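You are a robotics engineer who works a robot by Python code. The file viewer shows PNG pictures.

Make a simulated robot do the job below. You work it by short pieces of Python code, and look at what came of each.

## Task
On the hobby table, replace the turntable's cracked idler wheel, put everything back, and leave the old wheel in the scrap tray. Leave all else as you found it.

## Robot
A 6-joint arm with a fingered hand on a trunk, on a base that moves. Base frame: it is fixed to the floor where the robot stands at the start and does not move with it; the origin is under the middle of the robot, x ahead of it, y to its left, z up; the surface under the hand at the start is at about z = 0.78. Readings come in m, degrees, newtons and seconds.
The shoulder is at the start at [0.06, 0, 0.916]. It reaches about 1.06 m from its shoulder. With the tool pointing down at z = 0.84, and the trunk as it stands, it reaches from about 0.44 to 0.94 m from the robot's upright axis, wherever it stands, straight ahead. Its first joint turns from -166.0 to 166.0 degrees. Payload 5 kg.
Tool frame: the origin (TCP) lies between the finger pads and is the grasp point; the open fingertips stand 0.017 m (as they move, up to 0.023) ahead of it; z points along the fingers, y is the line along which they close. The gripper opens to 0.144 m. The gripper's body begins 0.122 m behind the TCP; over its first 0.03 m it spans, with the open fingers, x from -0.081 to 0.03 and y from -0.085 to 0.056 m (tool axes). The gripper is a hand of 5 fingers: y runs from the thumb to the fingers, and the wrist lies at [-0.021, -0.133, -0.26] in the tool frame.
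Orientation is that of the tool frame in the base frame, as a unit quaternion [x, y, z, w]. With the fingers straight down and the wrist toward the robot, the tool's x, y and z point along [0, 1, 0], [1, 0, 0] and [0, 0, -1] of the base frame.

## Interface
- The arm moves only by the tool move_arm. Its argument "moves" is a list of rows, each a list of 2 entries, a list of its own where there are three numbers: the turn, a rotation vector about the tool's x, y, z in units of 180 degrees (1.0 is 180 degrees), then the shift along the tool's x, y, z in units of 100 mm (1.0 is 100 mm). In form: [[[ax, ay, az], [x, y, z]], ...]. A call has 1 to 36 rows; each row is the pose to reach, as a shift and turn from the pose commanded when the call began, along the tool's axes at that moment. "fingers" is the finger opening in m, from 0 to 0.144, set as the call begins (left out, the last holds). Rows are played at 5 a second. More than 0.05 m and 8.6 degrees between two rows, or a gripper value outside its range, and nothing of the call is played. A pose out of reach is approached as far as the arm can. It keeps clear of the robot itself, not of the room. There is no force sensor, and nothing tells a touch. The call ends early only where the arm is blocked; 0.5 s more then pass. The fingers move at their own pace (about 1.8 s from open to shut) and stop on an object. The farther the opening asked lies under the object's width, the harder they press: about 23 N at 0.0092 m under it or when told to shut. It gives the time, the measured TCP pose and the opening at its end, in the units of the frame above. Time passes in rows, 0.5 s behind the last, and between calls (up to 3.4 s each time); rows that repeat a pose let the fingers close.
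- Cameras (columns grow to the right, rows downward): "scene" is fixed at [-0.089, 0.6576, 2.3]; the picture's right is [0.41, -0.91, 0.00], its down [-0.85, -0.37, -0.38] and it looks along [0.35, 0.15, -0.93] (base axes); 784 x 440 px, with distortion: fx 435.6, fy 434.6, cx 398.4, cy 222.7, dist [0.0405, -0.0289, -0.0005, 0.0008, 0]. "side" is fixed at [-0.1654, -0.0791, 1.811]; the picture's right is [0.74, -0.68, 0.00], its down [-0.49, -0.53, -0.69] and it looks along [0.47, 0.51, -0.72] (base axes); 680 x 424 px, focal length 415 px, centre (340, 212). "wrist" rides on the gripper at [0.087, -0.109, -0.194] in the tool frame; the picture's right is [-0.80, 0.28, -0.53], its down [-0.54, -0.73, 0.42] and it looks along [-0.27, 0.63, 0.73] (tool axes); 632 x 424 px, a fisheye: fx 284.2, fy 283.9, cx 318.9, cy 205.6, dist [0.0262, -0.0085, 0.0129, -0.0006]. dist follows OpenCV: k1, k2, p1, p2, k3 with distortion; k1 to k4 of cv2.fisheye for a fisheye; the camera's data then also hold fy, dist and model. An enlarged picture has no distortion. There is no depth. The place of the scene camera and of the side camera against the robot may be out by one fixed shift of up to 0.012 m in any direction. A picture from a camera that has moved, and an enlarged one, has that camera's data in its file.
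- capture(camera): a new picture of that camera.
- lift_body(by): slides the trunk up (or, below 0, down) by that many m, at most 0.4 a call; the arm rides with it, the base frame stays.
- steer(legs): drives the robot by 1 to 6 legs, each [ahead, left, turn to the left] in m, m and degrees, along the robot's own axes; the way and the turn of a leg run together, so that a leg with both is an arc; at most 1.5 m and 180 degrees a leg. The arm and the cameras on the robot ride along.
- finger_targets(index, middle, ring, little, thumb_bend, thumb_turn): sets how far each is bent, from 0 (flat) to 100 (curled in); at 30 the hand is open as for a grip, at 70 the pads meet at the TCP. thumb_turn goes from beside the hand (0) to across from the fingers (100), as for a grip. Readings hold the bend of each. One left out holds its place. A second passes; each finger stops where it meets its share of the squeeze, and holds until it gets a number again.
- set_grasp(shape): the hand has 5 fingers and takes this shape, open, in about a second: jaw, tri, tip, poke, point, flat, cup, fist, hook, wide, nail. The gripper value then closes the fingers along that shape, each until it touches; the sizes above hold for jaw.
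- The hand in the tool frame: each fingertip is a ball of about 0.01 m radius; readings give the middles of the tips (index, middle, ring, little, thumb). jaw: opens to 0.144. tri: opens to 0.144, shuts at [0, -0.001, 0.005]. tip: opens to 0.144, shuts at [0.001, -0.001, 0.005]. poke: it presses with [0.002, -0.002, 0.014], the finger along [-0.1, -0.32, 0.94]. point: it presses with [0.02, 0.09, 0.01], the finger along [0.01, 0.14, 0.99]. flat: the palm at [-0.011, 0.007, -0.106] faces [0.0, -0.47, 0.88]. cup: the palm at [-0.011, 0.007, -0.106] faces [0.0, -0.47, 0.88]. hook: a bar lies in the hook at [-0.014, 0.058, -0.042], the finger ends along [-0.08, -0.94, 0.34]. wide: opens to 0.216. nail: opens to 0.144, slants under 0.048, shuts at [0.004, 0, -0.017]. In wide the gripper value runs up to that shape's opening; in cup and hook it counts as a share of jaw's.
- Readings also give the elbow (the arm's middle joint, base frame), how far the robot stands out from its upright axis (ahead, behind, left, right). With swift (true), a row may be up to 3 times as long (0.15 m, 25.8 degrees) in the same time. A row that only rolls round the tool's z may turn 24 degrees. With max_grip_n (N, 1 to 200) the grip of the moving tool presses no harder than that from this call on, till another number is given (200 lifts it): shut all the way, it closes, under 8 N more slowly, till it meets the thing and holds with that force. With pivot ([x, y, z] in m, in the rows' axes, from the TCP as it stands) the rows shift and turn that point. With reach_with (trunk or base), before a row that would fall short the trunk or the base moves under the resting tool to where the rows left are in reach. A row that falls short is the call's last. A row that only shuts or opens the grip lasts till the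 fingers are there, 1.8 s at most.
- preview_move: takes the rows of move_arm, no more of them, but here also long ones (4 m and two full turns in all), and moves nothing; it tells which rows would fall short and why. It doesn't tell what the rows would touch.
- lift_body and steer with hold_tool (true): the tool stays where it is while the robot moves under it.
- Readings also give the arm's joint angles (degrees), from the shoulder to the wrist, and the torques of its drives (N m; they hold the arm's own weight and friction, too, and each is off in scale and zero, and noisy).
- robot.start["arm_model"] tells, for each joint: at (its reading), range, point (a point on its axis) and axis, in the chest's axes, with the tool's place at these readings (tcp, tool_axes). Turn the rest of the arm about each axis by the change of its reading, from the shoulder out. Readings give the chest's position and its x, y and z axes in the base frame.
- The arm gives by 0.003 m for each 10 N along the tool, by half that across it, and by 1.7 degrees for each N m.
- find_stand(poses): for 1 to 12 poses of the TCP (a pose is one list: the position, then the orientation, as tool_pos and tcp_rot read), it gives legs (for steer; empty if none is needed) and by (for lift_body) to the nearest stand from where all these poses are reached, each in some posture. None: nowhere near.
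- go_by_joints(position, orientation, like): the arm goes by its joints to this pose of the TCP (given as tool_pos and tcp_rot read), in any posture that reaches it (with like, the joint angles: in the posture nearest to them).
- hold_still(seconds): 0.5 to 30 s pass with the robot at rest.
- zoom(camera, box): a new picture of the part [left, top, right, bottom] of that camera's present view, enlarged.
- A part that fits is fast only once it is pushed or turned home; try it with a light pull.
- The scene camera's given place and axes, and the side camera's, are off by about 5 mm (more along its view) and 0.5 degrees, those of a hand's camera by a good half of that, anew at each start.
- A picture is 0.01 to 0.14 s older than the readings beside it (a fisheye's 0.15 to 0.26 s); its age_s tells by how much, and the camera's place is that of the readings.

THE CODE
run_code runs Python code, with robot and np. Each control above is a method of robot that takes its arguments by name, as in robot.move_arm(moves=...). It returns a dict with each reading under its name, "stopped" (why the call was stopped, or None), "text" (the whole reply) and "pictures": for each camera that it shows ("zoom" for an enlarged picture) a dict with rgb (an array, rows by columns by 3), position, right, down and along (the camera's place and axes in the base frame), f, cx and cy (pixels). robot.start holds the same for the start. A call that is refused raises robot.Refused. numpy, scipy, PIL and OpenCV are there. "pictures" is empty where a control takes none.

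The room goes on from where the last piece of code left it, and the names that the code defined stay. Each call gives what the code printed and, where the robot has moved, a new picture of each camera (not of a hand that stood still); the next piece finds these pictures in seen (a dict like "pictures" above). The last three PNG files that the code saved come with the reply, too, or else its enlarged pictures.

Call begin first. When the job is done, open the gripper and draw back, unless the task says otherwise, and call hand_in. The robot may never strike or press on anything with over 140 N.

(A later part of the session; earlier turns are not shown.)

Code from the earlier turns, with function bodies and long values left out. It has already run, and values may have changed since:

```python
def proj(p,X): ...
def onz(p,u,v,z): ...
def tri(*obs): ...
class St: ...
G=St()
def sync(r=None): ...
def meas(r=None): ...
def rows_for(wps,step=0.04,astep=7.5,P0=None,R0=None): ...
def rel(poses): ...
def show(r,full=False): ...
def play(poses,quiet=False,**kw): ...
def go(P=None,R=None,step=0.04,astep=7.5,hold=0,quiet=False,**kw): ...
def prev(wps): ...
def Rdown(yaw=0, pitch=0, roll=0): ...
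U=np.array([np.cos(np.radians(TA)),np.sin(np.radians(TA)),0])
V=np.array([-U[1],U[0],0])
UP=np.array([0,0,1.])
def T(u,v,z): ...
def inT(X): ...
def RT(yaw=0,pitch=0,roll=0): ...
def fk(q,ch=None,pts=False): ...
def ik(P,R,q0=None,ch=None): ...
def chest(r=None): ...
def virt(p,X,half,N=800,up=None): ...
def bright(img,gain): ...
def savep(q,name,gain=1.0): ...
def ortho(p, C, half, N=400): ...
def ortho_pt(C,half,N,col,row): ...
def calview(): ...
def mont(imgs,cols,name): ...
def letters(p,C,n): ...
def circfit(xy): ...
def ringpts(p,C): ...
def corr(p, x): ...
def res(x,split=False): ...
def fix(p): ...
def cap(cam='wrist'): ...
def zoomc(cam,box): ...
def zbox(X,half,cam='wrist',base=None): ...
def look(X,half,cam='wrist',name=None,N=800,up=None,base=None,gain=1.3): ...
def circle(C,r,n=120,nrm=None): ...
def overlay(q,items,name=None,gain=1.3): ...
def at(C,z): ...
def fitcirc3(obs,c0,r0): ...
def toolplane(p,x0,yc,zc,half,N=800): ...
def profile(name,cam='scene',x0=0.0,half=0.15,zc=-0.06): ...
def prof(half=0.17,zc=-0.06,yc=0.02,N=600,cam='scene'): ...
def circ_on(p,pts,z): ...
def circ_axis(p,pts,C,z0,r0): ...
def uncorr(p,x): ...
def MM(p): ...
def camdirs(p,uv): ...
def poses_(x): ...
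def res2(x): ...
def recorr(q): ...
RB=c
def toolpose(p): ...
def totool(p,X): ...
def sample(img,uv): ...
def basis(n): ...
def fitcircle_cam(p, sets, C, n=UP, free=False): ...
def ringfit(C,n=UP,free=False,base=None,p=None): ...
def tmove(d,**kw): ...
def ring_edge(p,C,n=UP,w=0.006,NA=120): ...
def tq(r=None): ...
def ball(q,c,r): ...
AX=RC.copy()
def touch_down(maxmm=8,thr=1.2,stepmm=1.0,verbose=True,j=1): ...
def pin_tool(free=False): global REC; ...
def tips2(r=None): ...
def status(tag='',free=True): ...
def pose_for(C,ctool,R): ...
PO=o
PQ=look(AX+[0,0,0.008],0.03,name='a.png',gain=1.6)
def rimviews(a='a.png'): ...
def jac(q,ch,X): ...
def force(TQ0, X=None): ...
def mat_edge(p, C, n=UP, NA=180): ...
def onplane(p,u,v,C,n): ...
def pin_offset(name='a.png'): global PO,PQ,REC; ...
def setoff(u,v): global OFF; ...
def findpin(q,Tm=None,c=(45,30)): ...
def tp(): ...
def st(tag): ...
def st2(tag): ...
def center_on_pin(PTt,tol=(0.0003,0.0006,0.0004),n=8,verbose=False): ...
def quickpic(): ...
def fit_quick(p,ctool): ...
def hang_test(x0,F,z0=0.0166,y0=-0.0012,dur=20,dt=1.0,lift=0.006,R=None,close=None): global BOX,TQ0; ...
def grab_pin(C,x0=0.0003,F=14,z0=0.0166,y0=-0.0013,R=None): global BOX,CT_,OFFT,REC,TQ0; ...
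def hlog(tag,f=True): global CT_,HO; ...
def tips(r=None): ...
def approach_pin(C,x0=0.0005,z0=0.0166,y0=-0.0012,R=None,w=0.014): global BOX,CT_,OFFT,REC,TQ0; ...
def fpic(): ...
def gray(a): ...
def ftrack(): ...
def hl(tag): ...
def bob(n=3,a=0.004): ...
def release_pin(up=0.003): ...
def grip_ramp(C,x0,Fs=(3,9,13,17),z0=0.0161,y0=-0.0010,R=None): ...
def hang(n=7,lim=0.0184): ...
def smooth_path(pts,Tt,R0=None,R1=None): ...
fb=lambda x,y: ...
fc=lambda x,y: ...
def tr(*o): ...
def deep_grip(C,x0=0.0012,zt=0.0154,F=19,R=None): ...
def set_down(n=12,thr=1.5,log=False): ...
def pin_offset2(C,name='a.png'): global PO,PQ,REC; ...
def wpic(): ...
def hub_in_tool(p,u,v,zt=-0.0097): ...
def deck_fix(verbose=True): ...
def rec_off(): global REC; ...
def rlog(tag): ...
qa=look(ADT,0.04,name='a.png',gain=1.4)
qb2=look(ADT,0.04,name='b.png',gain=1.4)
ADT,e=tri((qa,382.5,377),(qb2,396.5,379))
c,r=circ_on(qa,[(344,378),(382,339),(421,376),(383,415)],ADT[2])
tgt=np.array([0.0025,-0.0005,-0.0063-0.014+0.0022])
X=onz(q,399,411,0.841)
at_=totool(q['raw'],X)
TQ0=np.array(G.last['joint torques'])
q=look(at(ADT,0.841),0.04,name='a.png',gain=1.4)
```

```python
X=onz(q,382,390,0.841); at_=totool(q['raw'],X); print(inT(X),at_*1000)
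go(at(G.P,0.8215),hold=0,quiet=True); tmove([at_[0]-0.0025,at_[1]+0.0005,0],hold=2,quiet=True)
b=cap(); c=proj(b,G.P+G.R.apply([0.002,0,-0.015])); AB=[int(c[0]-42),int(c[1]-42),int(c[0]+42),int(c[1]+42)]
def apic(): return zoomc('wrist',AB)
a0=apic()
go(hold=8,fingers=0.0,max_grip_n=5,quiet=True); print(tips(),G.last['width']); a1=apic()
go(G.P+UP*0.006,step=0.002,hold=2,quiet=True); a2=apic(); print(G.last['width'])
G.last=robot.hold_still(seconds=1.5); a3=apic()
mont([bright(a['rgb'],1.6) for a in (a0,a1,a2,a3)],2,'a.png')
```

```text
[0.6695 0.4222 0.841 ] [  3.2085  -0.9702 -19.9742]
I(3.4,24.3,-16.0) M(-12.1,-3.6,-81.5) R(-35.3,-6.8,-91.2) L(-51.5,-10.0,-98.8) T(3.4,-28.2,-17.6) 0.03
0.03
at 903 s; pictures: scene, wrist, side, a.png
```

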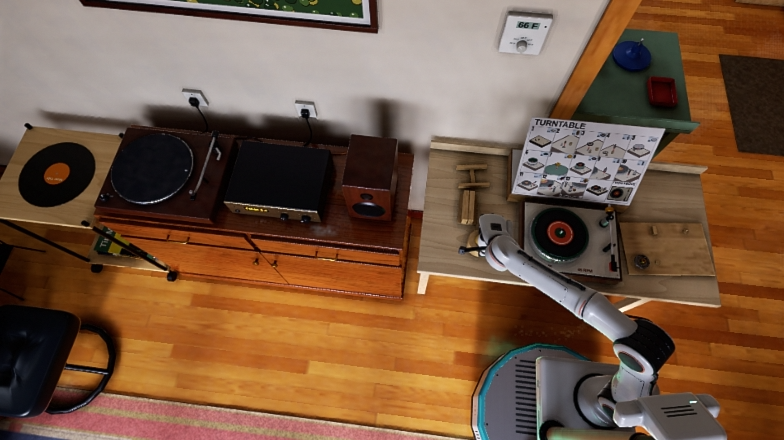

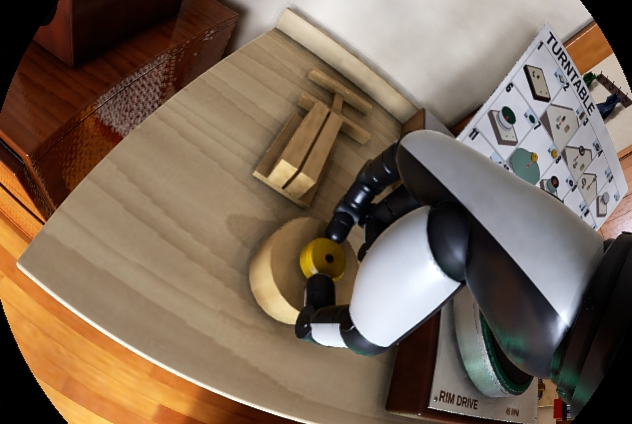

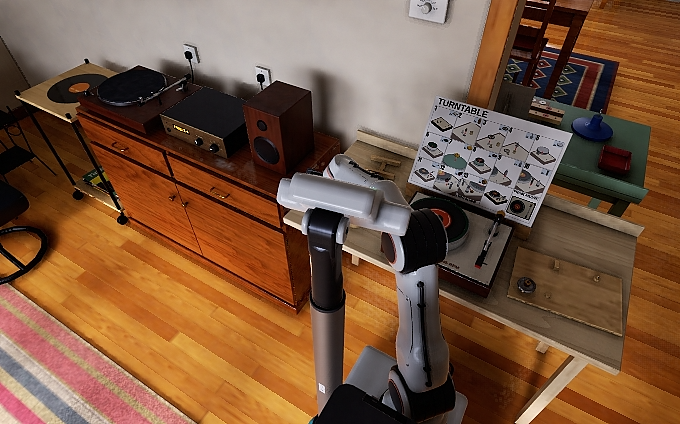

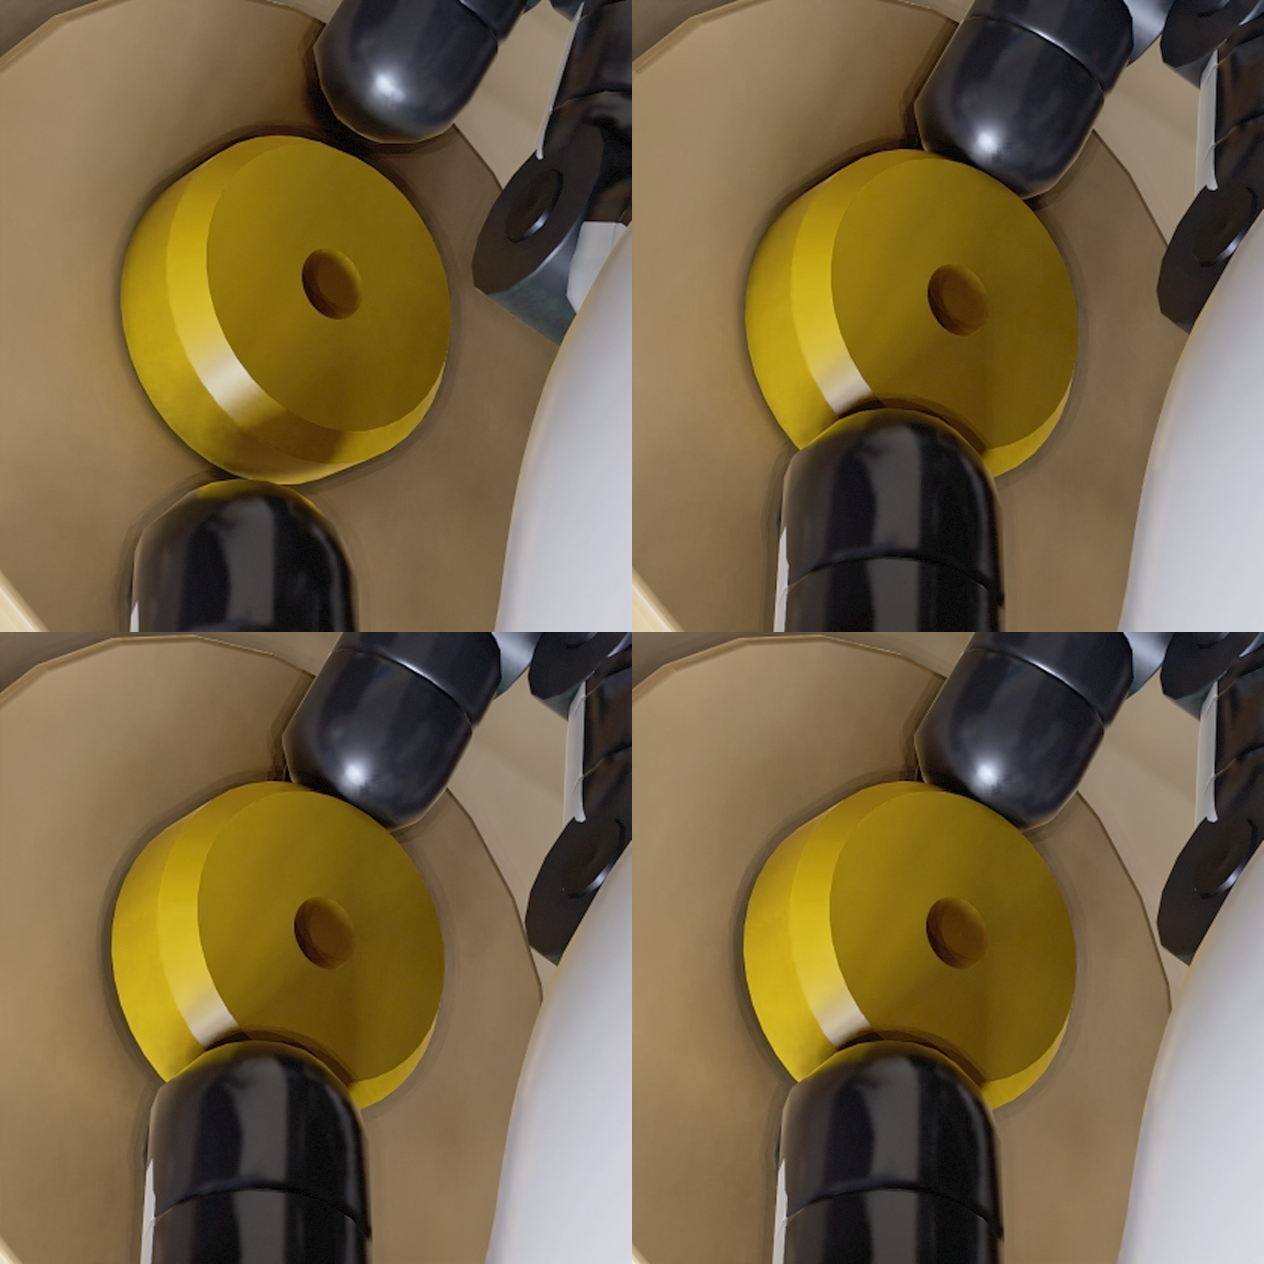

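```python
ZT=-0.0197
AT_=hub_in_tool(a3,324,301,zt=ZT); print(AT_*1000)
Pt=pose_for(AX,[AT_[0],AT_[1],0.0],RT())-np.array([0.0012,0,0])
path=smooth_path([G.P,at(G.P,0.93)],1.6); play(path,quiet=True)
path=smooth_path([G.P,at(Pt,0.93)],2.6); play(path,quiet=True)
go(at(Pt,0.905),step=0.008,hold=3)
a4=apic(); REC=AX.copy(); o=pin_tool(); print(o['pin']*1000,o['k'])
mont([bright(a['rgb'],1.6) for a in (a3,a4)],2,'a.png')
q=look(AX+UP*0.015,0.05,name='b.png',gain=1.6)
```

```text
[  3.6449  -2.984  -19.7   ]
t 910.3 pos [0.6296 0.359  0.9043] err mm [ 2.0081 -0.2008 -0.7   ] rot err [ 0.02 -0.16 -0.05] w 0.03 stopped None
[ 2.5455 -2.475  21.733 ] 74
at 910 s; pictures: scene, wrist, side, a.png, b.png
```

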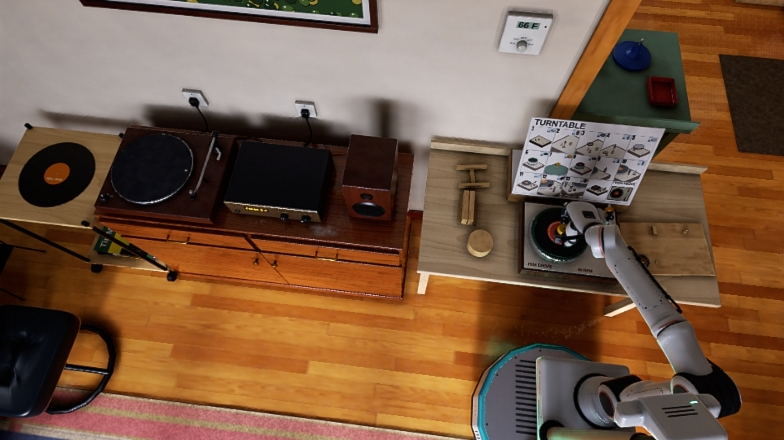

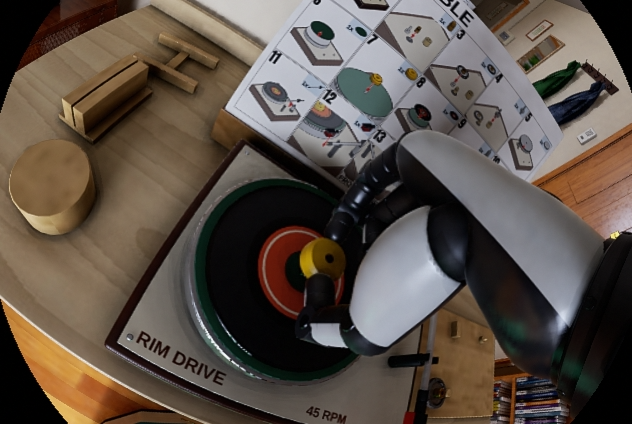

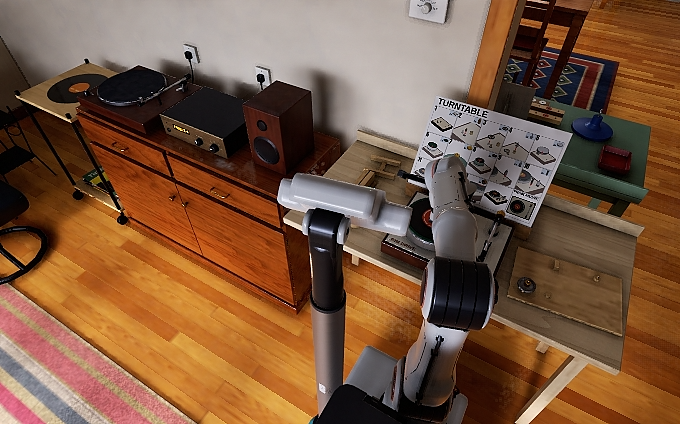

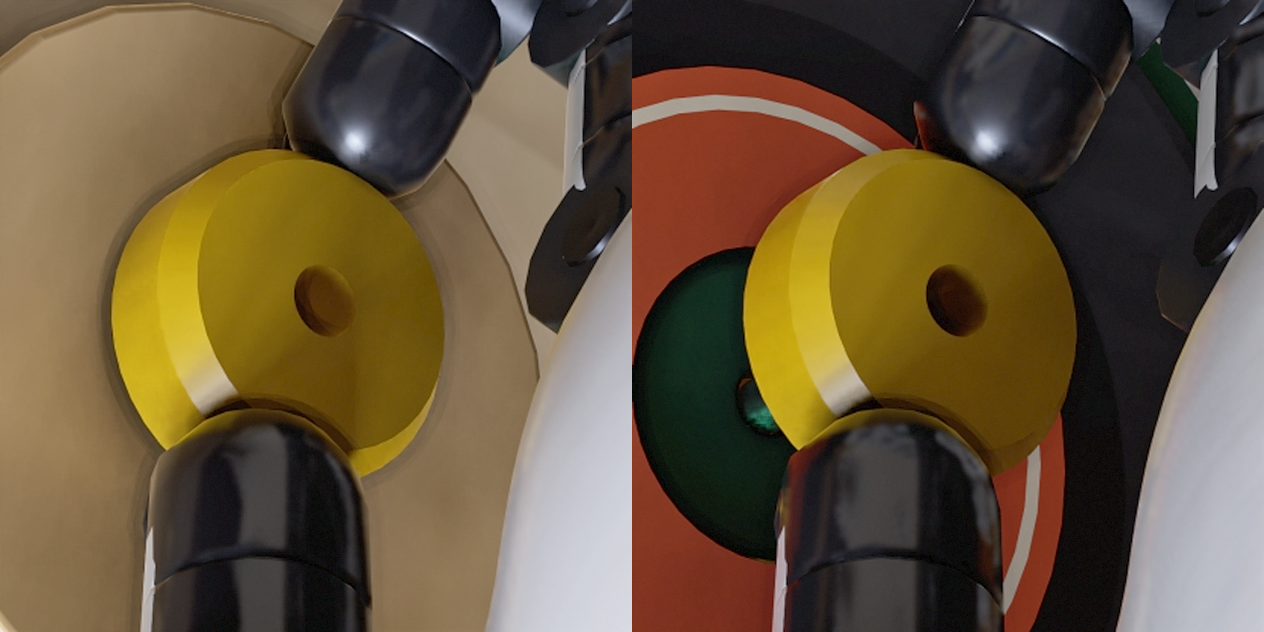

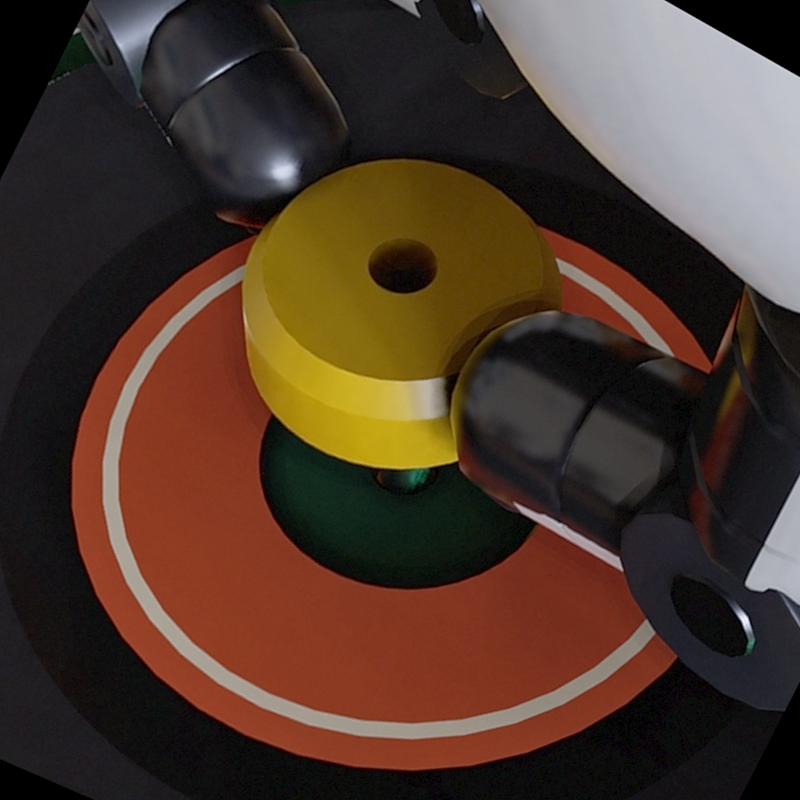

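```python
o=center_on_pin([AT_[0],AT_[1],0.0148],tol=(0.0004,0.0004,0.001),verbose=True); TQ0=np.array(G.last['joint torques'])
ims=[]
for i in range(7):
    o=pin_tool(); e=o['pin']-AT_
    tmove([0.5*e[0],0.5*e[1],0.0012],hold=1,quiet=True); f=force(TQ0); print((o['pin']*1000).round(2),f)
    if i in (2,4): ims.append(bright(apic()['rgb'],1.6))
    if f[2]<-3: break
ims.append(bright(apic()['rgb'],1.6)); o=pin_tool(); print(o['pin']*1000); mont(ims,2,'a.png')
```

```text
e [-1.07  0.35  6.68]
  e [ 0.05 -0.23 -0.82]
[ 3.69 -3.27 13.91] [ 1.8  0.  -1.6]
[ 3.68 -2.93 14.47] [ 1.4 -0.4 -1.3]
[ 3.79 -2.79 13.42] [ 1.1  0.2 -1.3]
[ 4.01 -2.78 11.96] [ 1.2 -0.  -1.2]
[ 3.06 -3.05 10.81] [-0.6 -0.6  1. ]
[ 3.24 -2.73  9.09] [ 1.3 -0.2 -0.4]
[ 3.31 -3.14  7.75] [ 1.7 -0.3 -1.6]
[ 3.5682 -3.0851  7.6329]
at 915 s; pictures: scene, wrist, side, a.png
```

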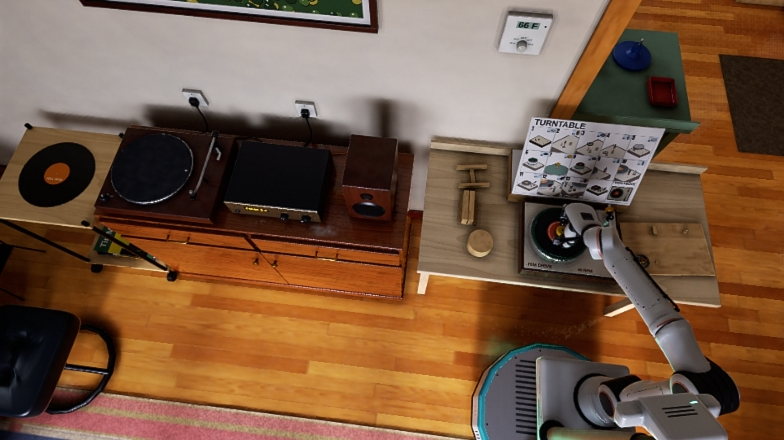

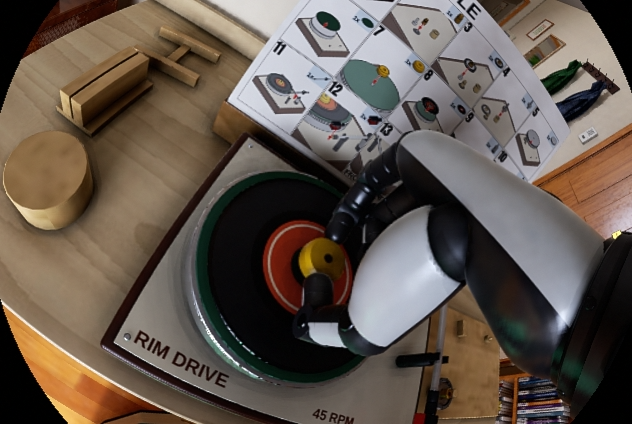

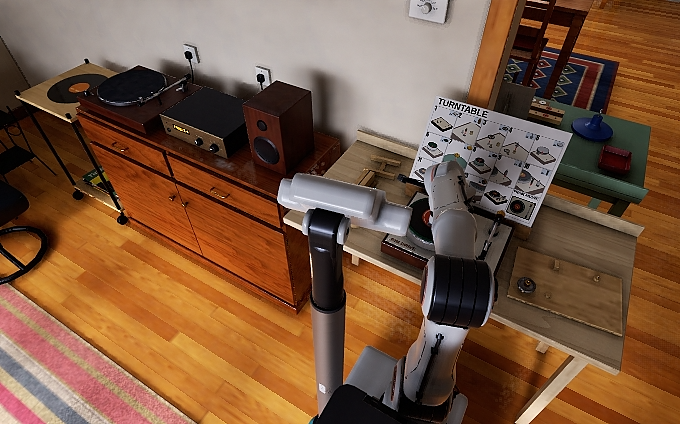

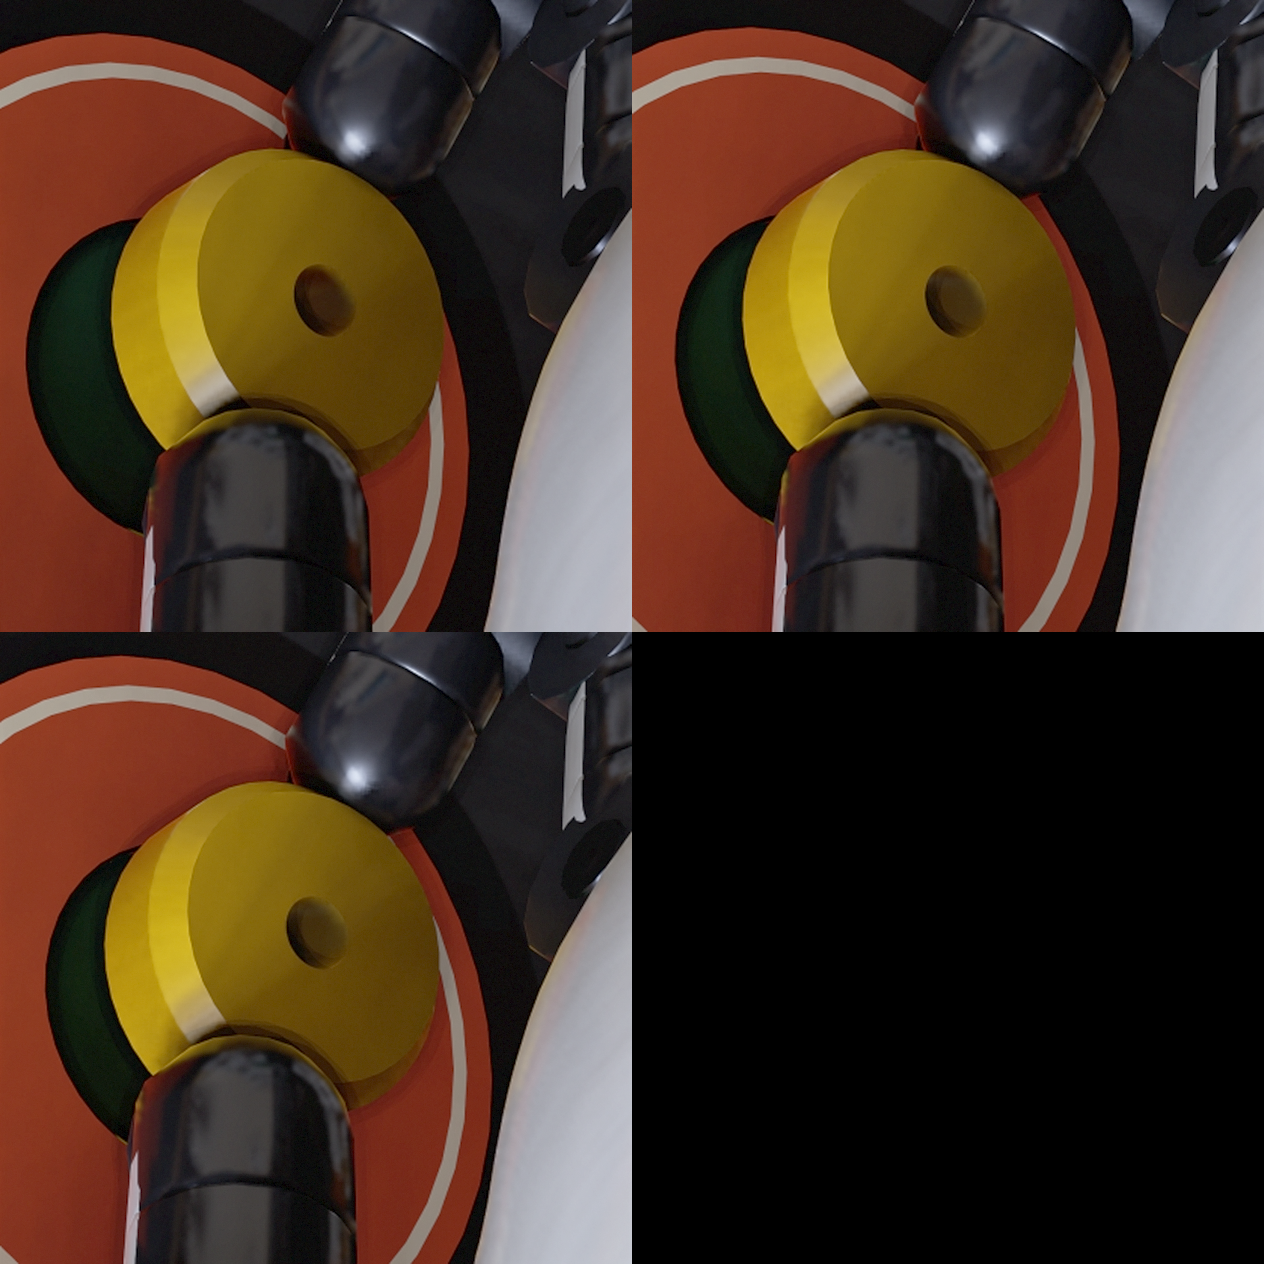

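```python
AT2=hub_in_tool(apic(),316,301,zt=ZT); print(AT2*1000)
ims=[]
for i in range(12):
    o=pin_tool(); e=o['pin']-AT2
    dz=min(0.0018,o['pin'][2]+0.0054)
    if dz<0.0003: break
    tmove([0.4*e[0],0.4*e[1],dz],hold=1,quiet=True); f=force(TQ0); print((o['pin']*1000).round(2),o['k'],f)
    if i in (2,4): ims.append(bright(apic()['rgb'],1.6))
    if f[2]<-4: break
ims.append(bright(apic()['rgb'],1.6)); o=pin_tool(); print(o['pin']*1000); mont(ims,2,'a.png')
```

```text
[  4.5625  -3.5104 -19.7   ]
[ 3.57 -3.14  7.59] 84 [ 1.7  0.  -1.8]
[ 3.73 -2.81  5.8 ] 91 [ 1.1 -1.  -0.9]
[ 4.27 -3.34  3.15] 93 [ 1.5 -1.1 -2.3]
[ 4.29 -3.03  2.27] 91 [ 3.  -1.2 -1.9]
[ 4.2  -3.3   0.97] 91 [ 2.  -1.2 -2. ]
[ 4.16 -3.26 -0.79] 92 [ 2.4 -1.7 -2.3]
[ 4.37 -3.65 -3.04] 83 [ 1.5 -3.1 -3.2]
[ 4.51 -3.32 -4.11] 82 [ 4.5 -2.5 -6. ]
[ 4.4518 -3.4819 -5.258 ]
at 920 s; pictures: scene, wrist, side, a.png
```

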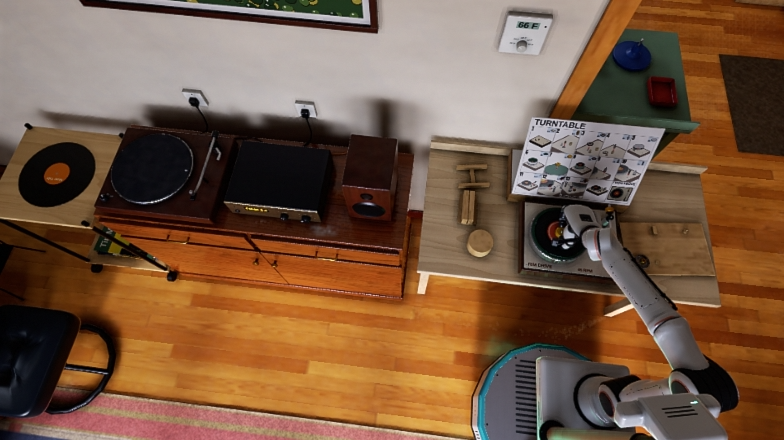

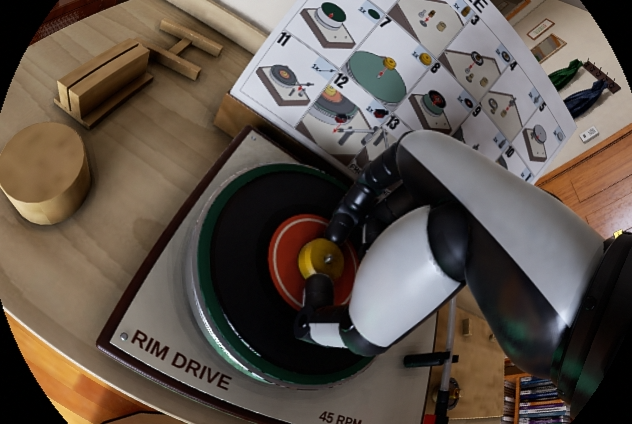

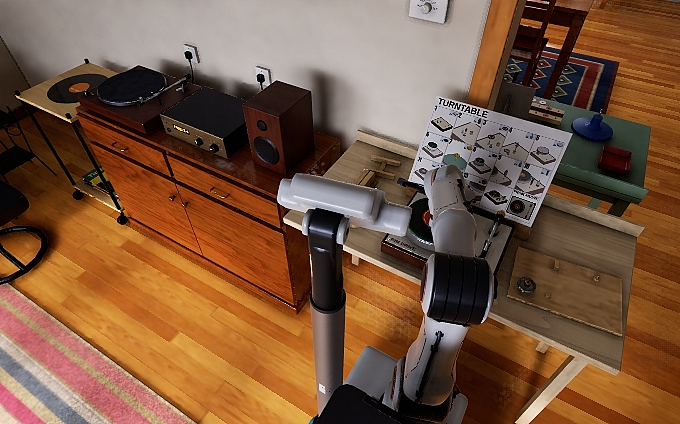

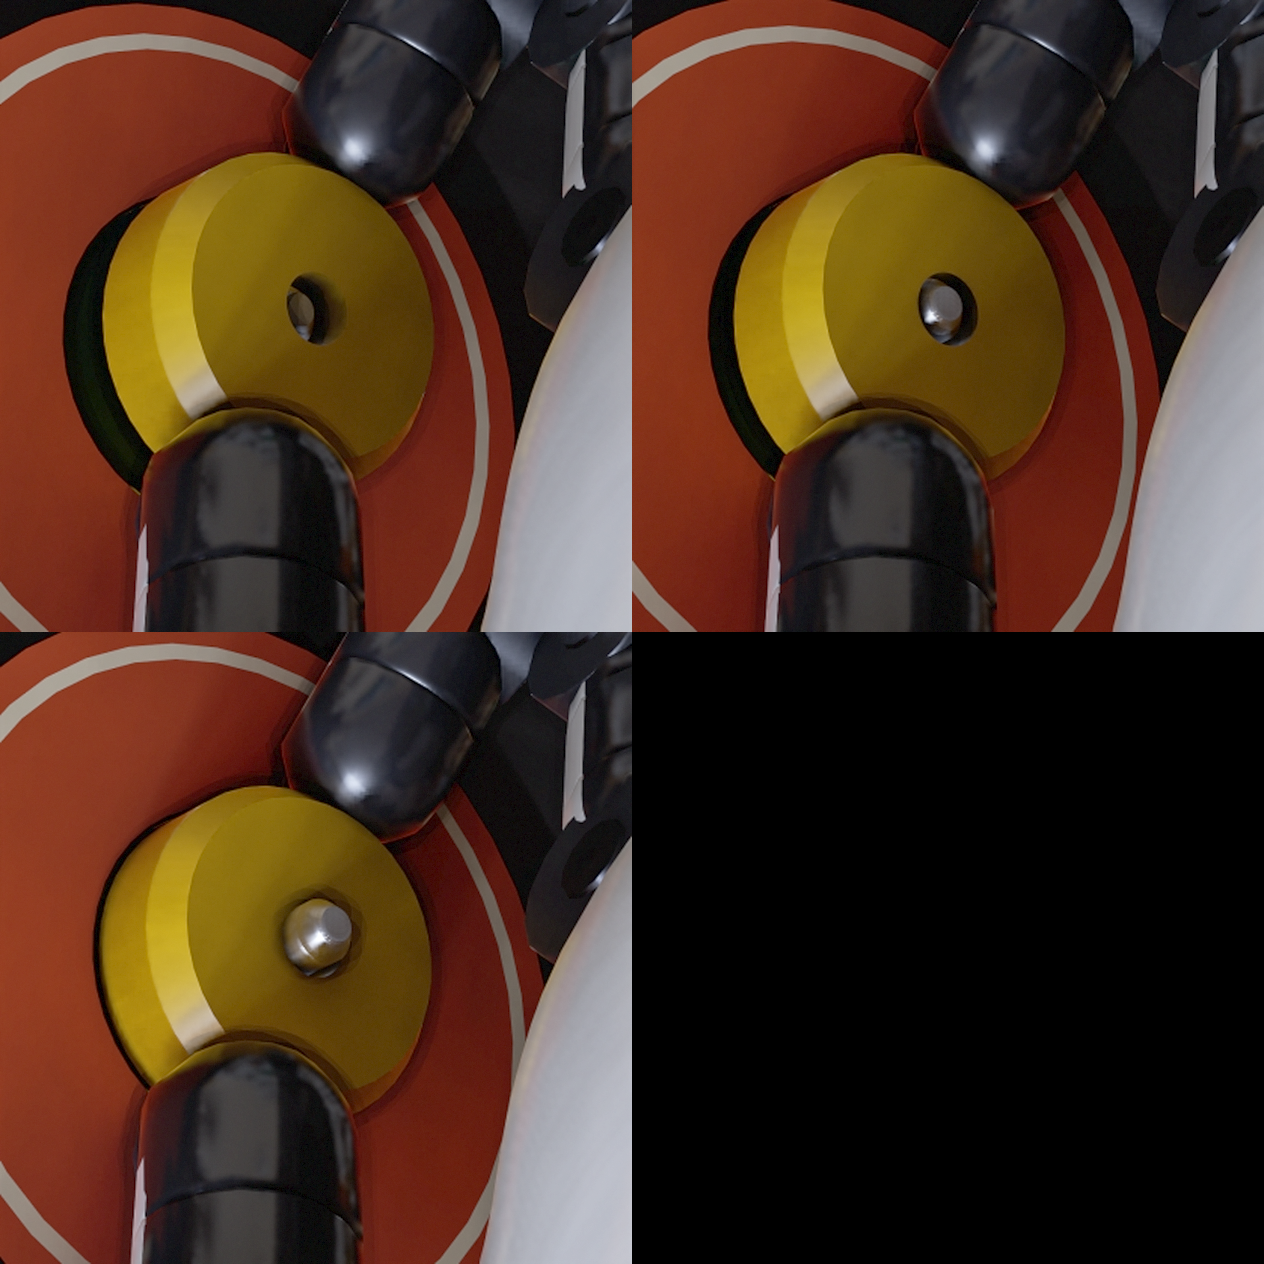

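```python
go(G.P+UP*0.002-U*0.0012+V*0.001,hold=2,quiet=True); o=pin_tool(free=True); print(o['pin']*1000,np.degrees(inT(o['n'])[:2]),force(TQ0))
if o['pin'][2]<-0.0047:
    go(G.P+UP*0.001,hold=2,quiet=True); o=pin_tool(free=True); print(o['pin']*1000,np.degrees(inT(o['n'])[:2]),force(TQ0))
a5=apic()
go(hold=6,fingers=0.046,quiet=True); a6=apic()
go(G.P+UP*0.035,step=0.008,hold=1,quiet=True)
go(at(AX,0.95)-V*0.04,RT(),hold=3,quiet=True)
mont([bright(a['rgb'],1.6) for a in (a5,a6)],2,'b.png')
pin_offset2(AX)
```

```text
[ 3.856  -3.3526 -5.485 ] [ 0.0233 -0.1049] [ 1.1 -1.2 -1.9]
[ 4.2037 -3.2553 -4.8382] [-0.0447 -0.0256] [ 0.4 -0.7 -0.1]
ring [0.7044 0.1593 0.8835] tool [38.1469 -1.7676 67.032 ] tilt [ 0.0374 -0.0434]
at 926 s; pictures: scene, wrist, side, b.png, a.png
```

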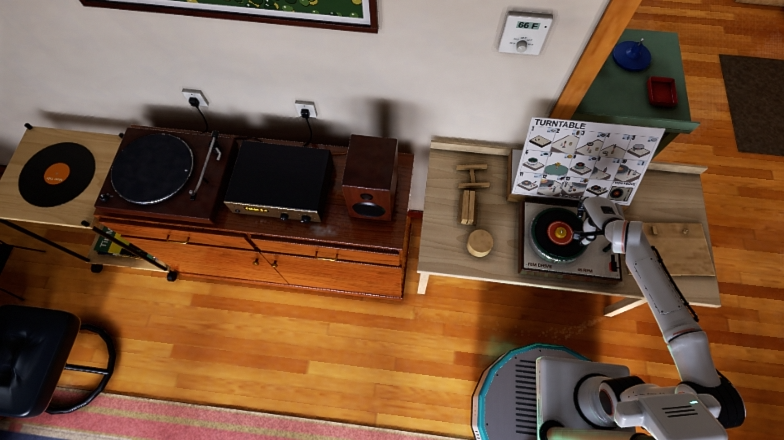

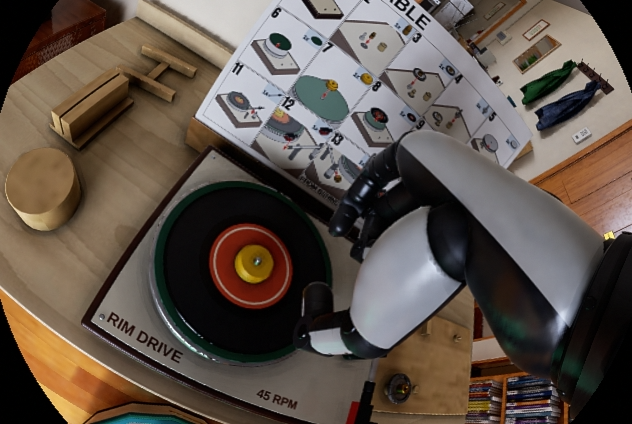

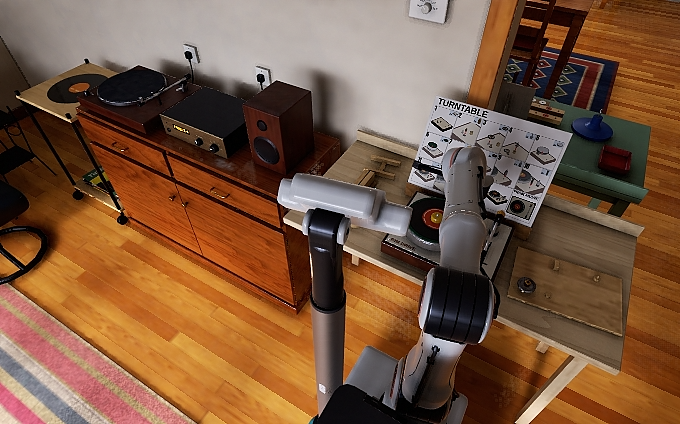

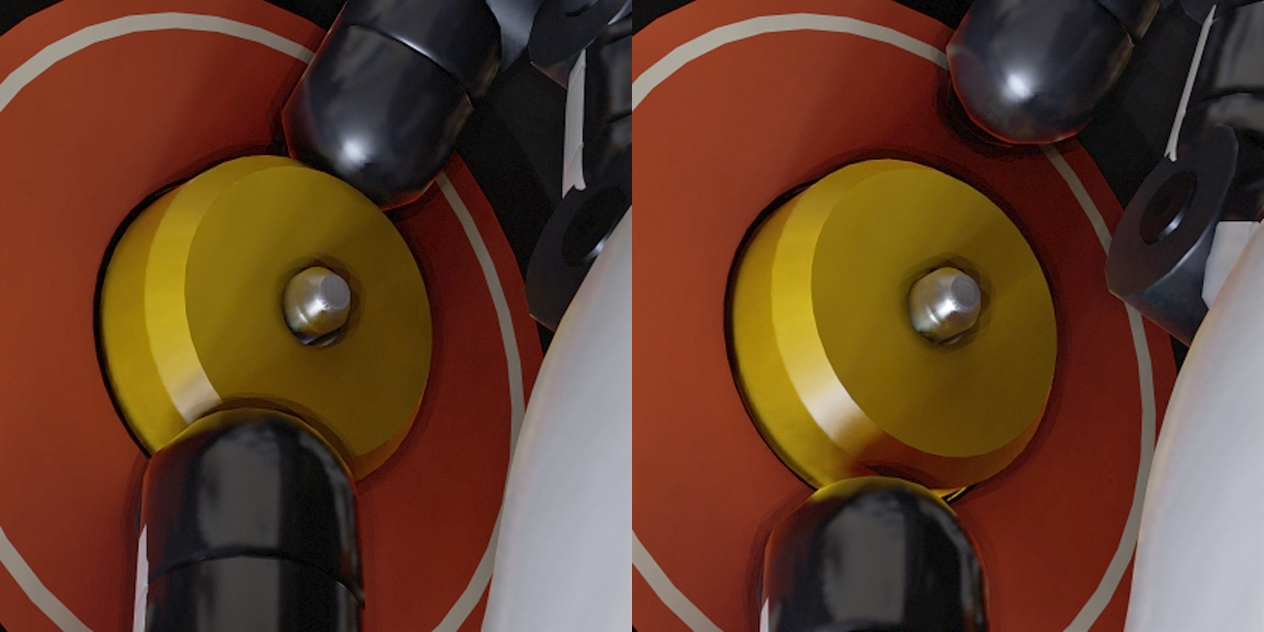

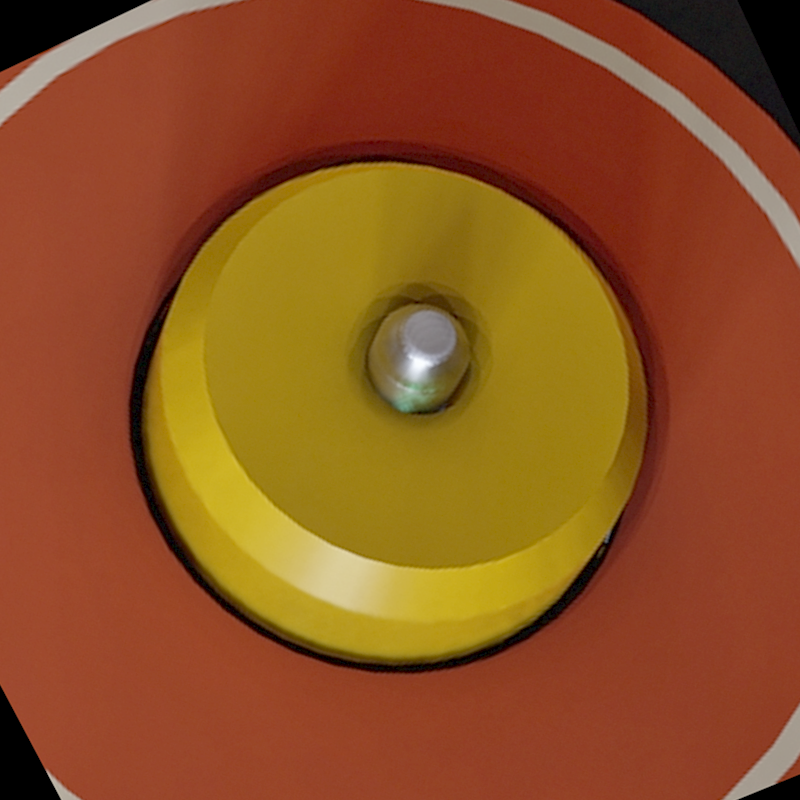

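```python
n=PO['n']; pinb=onplane(PQ,428,335,PO['c']+n*0.018,n)-n*0.018
for h in (0.011,0.012,0.013,0.014,0.015):
    X=onplane(PQ,417,364,PO['c']+n*h,n)-n*h; print(h,(inT(X-pinb)*1000).round(2),(inT(X-PO['c'])*1000).round(2))
for k,v in list(globals().items()):
    if isinstance(v,np.ndarray) and v.shape==(3,) and v.dtype==float and np.linalg.norm(v[:2]-AX[:2])<0.006 and 0.885<v[2]<0.903: print(k,inT(v))
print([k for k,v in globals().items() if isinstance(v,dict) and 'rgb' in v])
go(T(0.60,0.05,0.93),RT(10),hold=3,quiet=True)
q=look(AX+UP*0.006,0.03,name='a.png',gain=1.6); o=ringfit(AX,free=True); print(inT(o['c']),o['k'],np.degrees(inT(o['n'])[:2]))
overlay(q,[circle(o['c']+UP*0.012,0.016),circle(o['c']+UP*0.014,0.016),circle(o['c'],0.0195)],name='b.png',gain=1.6);
```

```text
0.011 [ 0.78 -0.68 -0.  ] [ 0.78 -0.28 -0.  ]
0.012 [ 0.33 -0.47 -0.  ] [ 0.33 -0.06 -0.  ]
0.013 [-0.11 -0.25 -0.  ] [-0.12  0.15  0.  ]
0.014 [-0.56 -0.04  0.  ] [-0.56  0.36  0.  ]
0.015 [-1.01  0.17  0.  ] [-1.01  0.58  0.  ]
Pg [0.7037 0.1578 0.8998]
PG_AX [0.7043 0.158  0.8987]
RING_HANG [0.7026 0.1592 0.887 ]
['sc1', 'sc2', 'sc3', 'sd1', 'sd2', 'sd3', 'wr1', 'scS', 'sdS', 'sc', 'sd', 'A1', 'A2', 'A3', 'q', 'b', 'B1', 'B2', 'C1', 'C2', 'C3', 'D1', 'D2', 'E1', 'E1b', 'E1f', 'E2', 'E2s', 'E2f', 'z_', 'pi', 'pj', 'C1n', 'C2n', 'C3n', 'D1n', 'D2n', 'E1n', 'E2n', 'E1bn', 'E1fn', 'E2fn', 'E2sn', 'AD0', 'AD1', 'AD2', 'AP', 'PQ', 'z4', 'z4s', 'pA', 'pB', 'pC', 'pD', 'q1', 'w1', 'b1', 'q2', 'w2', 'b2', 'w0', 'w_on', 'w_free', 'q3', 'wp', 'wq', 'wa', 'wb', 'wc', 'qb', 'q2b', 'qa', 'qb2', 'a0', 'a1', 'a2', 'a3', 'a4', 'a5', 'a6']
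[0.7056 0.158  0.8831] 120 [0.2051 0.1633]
at 928 s; pictures: scene, wrist, side, a.png, b.png
```

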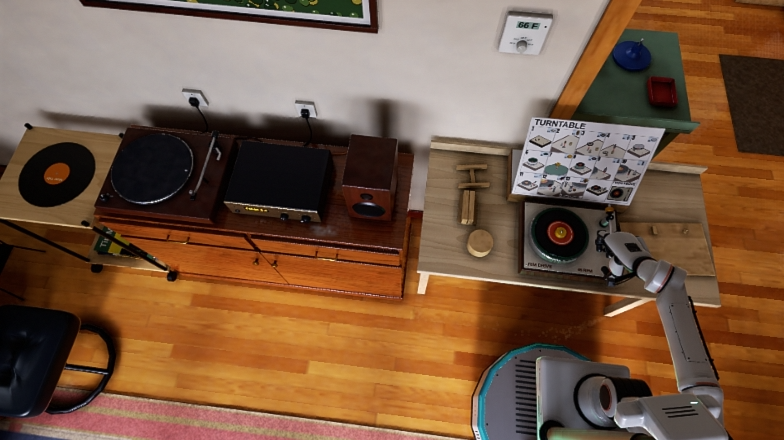

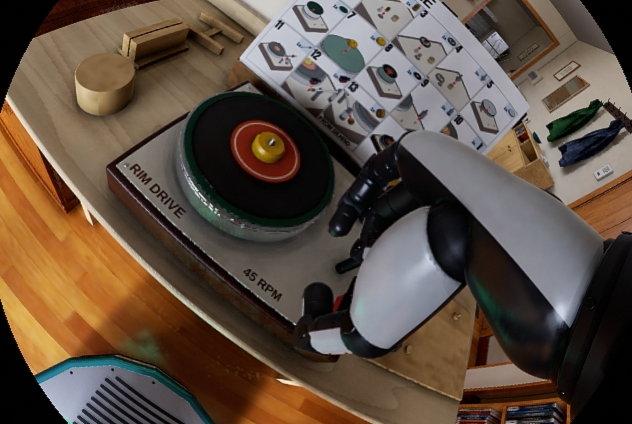

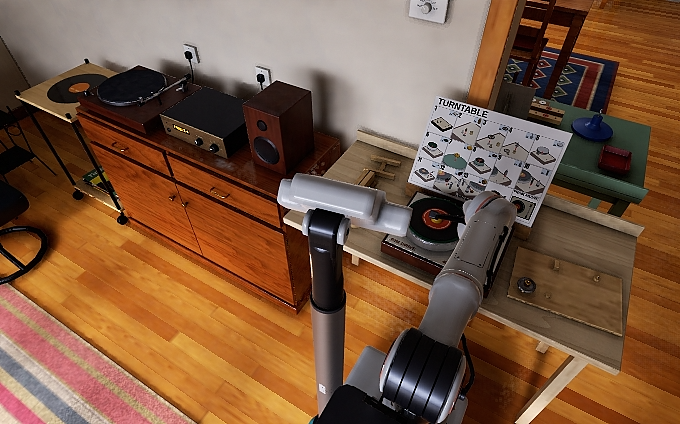

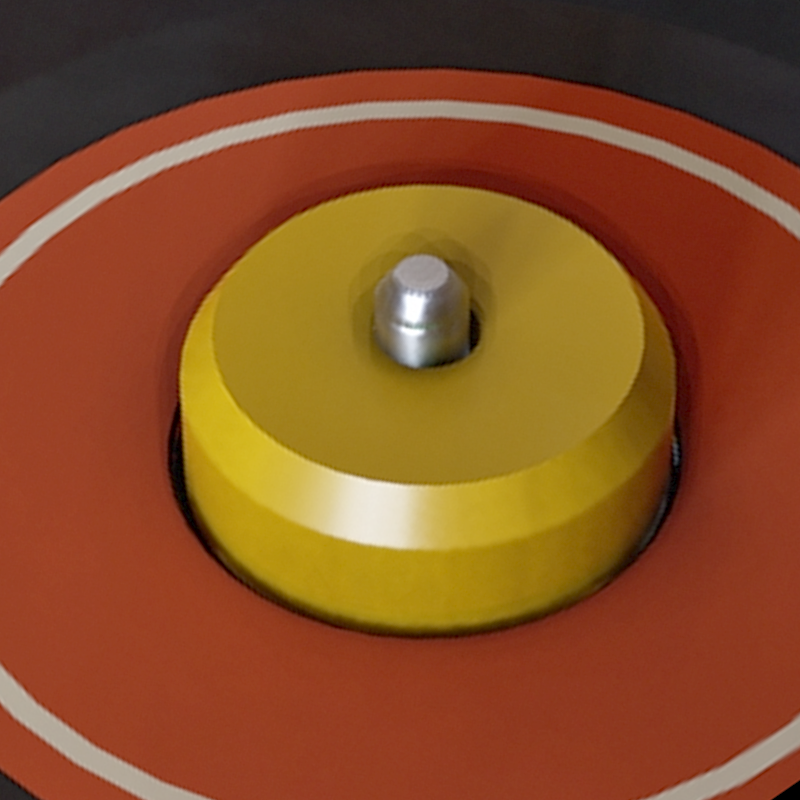

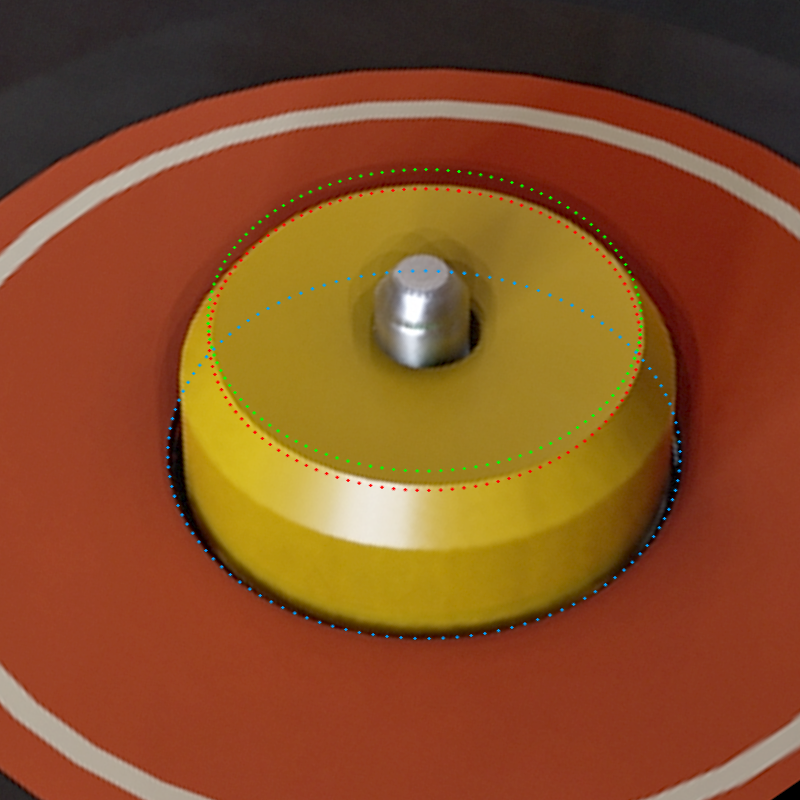

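```python
def ad_view(p):
    o=ringfit(AX,free=False,p=p); qq=virt(p,o['c']+UP*0.006,0.03,600,None)
    el=np.degrees(np.arcsin(-(o['c']-np.array(p['position']))[2]/np.linalg.norm(o['c']-np.array(p['position']))))
    return overlay(qq,[circle(o['c']+UP*0.012,0.016),circle(o['c']+UP*0.014,0.016)],gain=1.6),o['k'],el
ims=[]
for k in ['A1','A2','A3','B1','B2','C1n','C2n','C3n','D1n','D2n','E1n','E2n','E1bn','E2sn','AD0']:
    try:
        p=globals()[k]; p=p.get('raw',p) if 'raw' in p else p
        im,kk,el=ad_view(p); print(k,kk,round(el),round(p['f']))
        if kk>60 and len(ims)<4 and p['f']>700: ims.append(im); print('   used')
    except Exception as e: print(k,'x',type(e).__name__)
mont(ims,2,'a.png')
```

```text
A1 120 61 476
A2 101 61 1938
   used
A3 50 61 1173
B1 120 46 690
B2 x ValueError
C1n x ValueError
C2n x ValueError
C3n x ValueError
D1n 86 65 2358
   used
D2n 88 46 2267
   used
E1n x ValueError
E2n x ValueError
E1bn x ValueError
E2sn x ValueError
AD0 66 53 1163
   used
at 928 s; pictures: a.png
```

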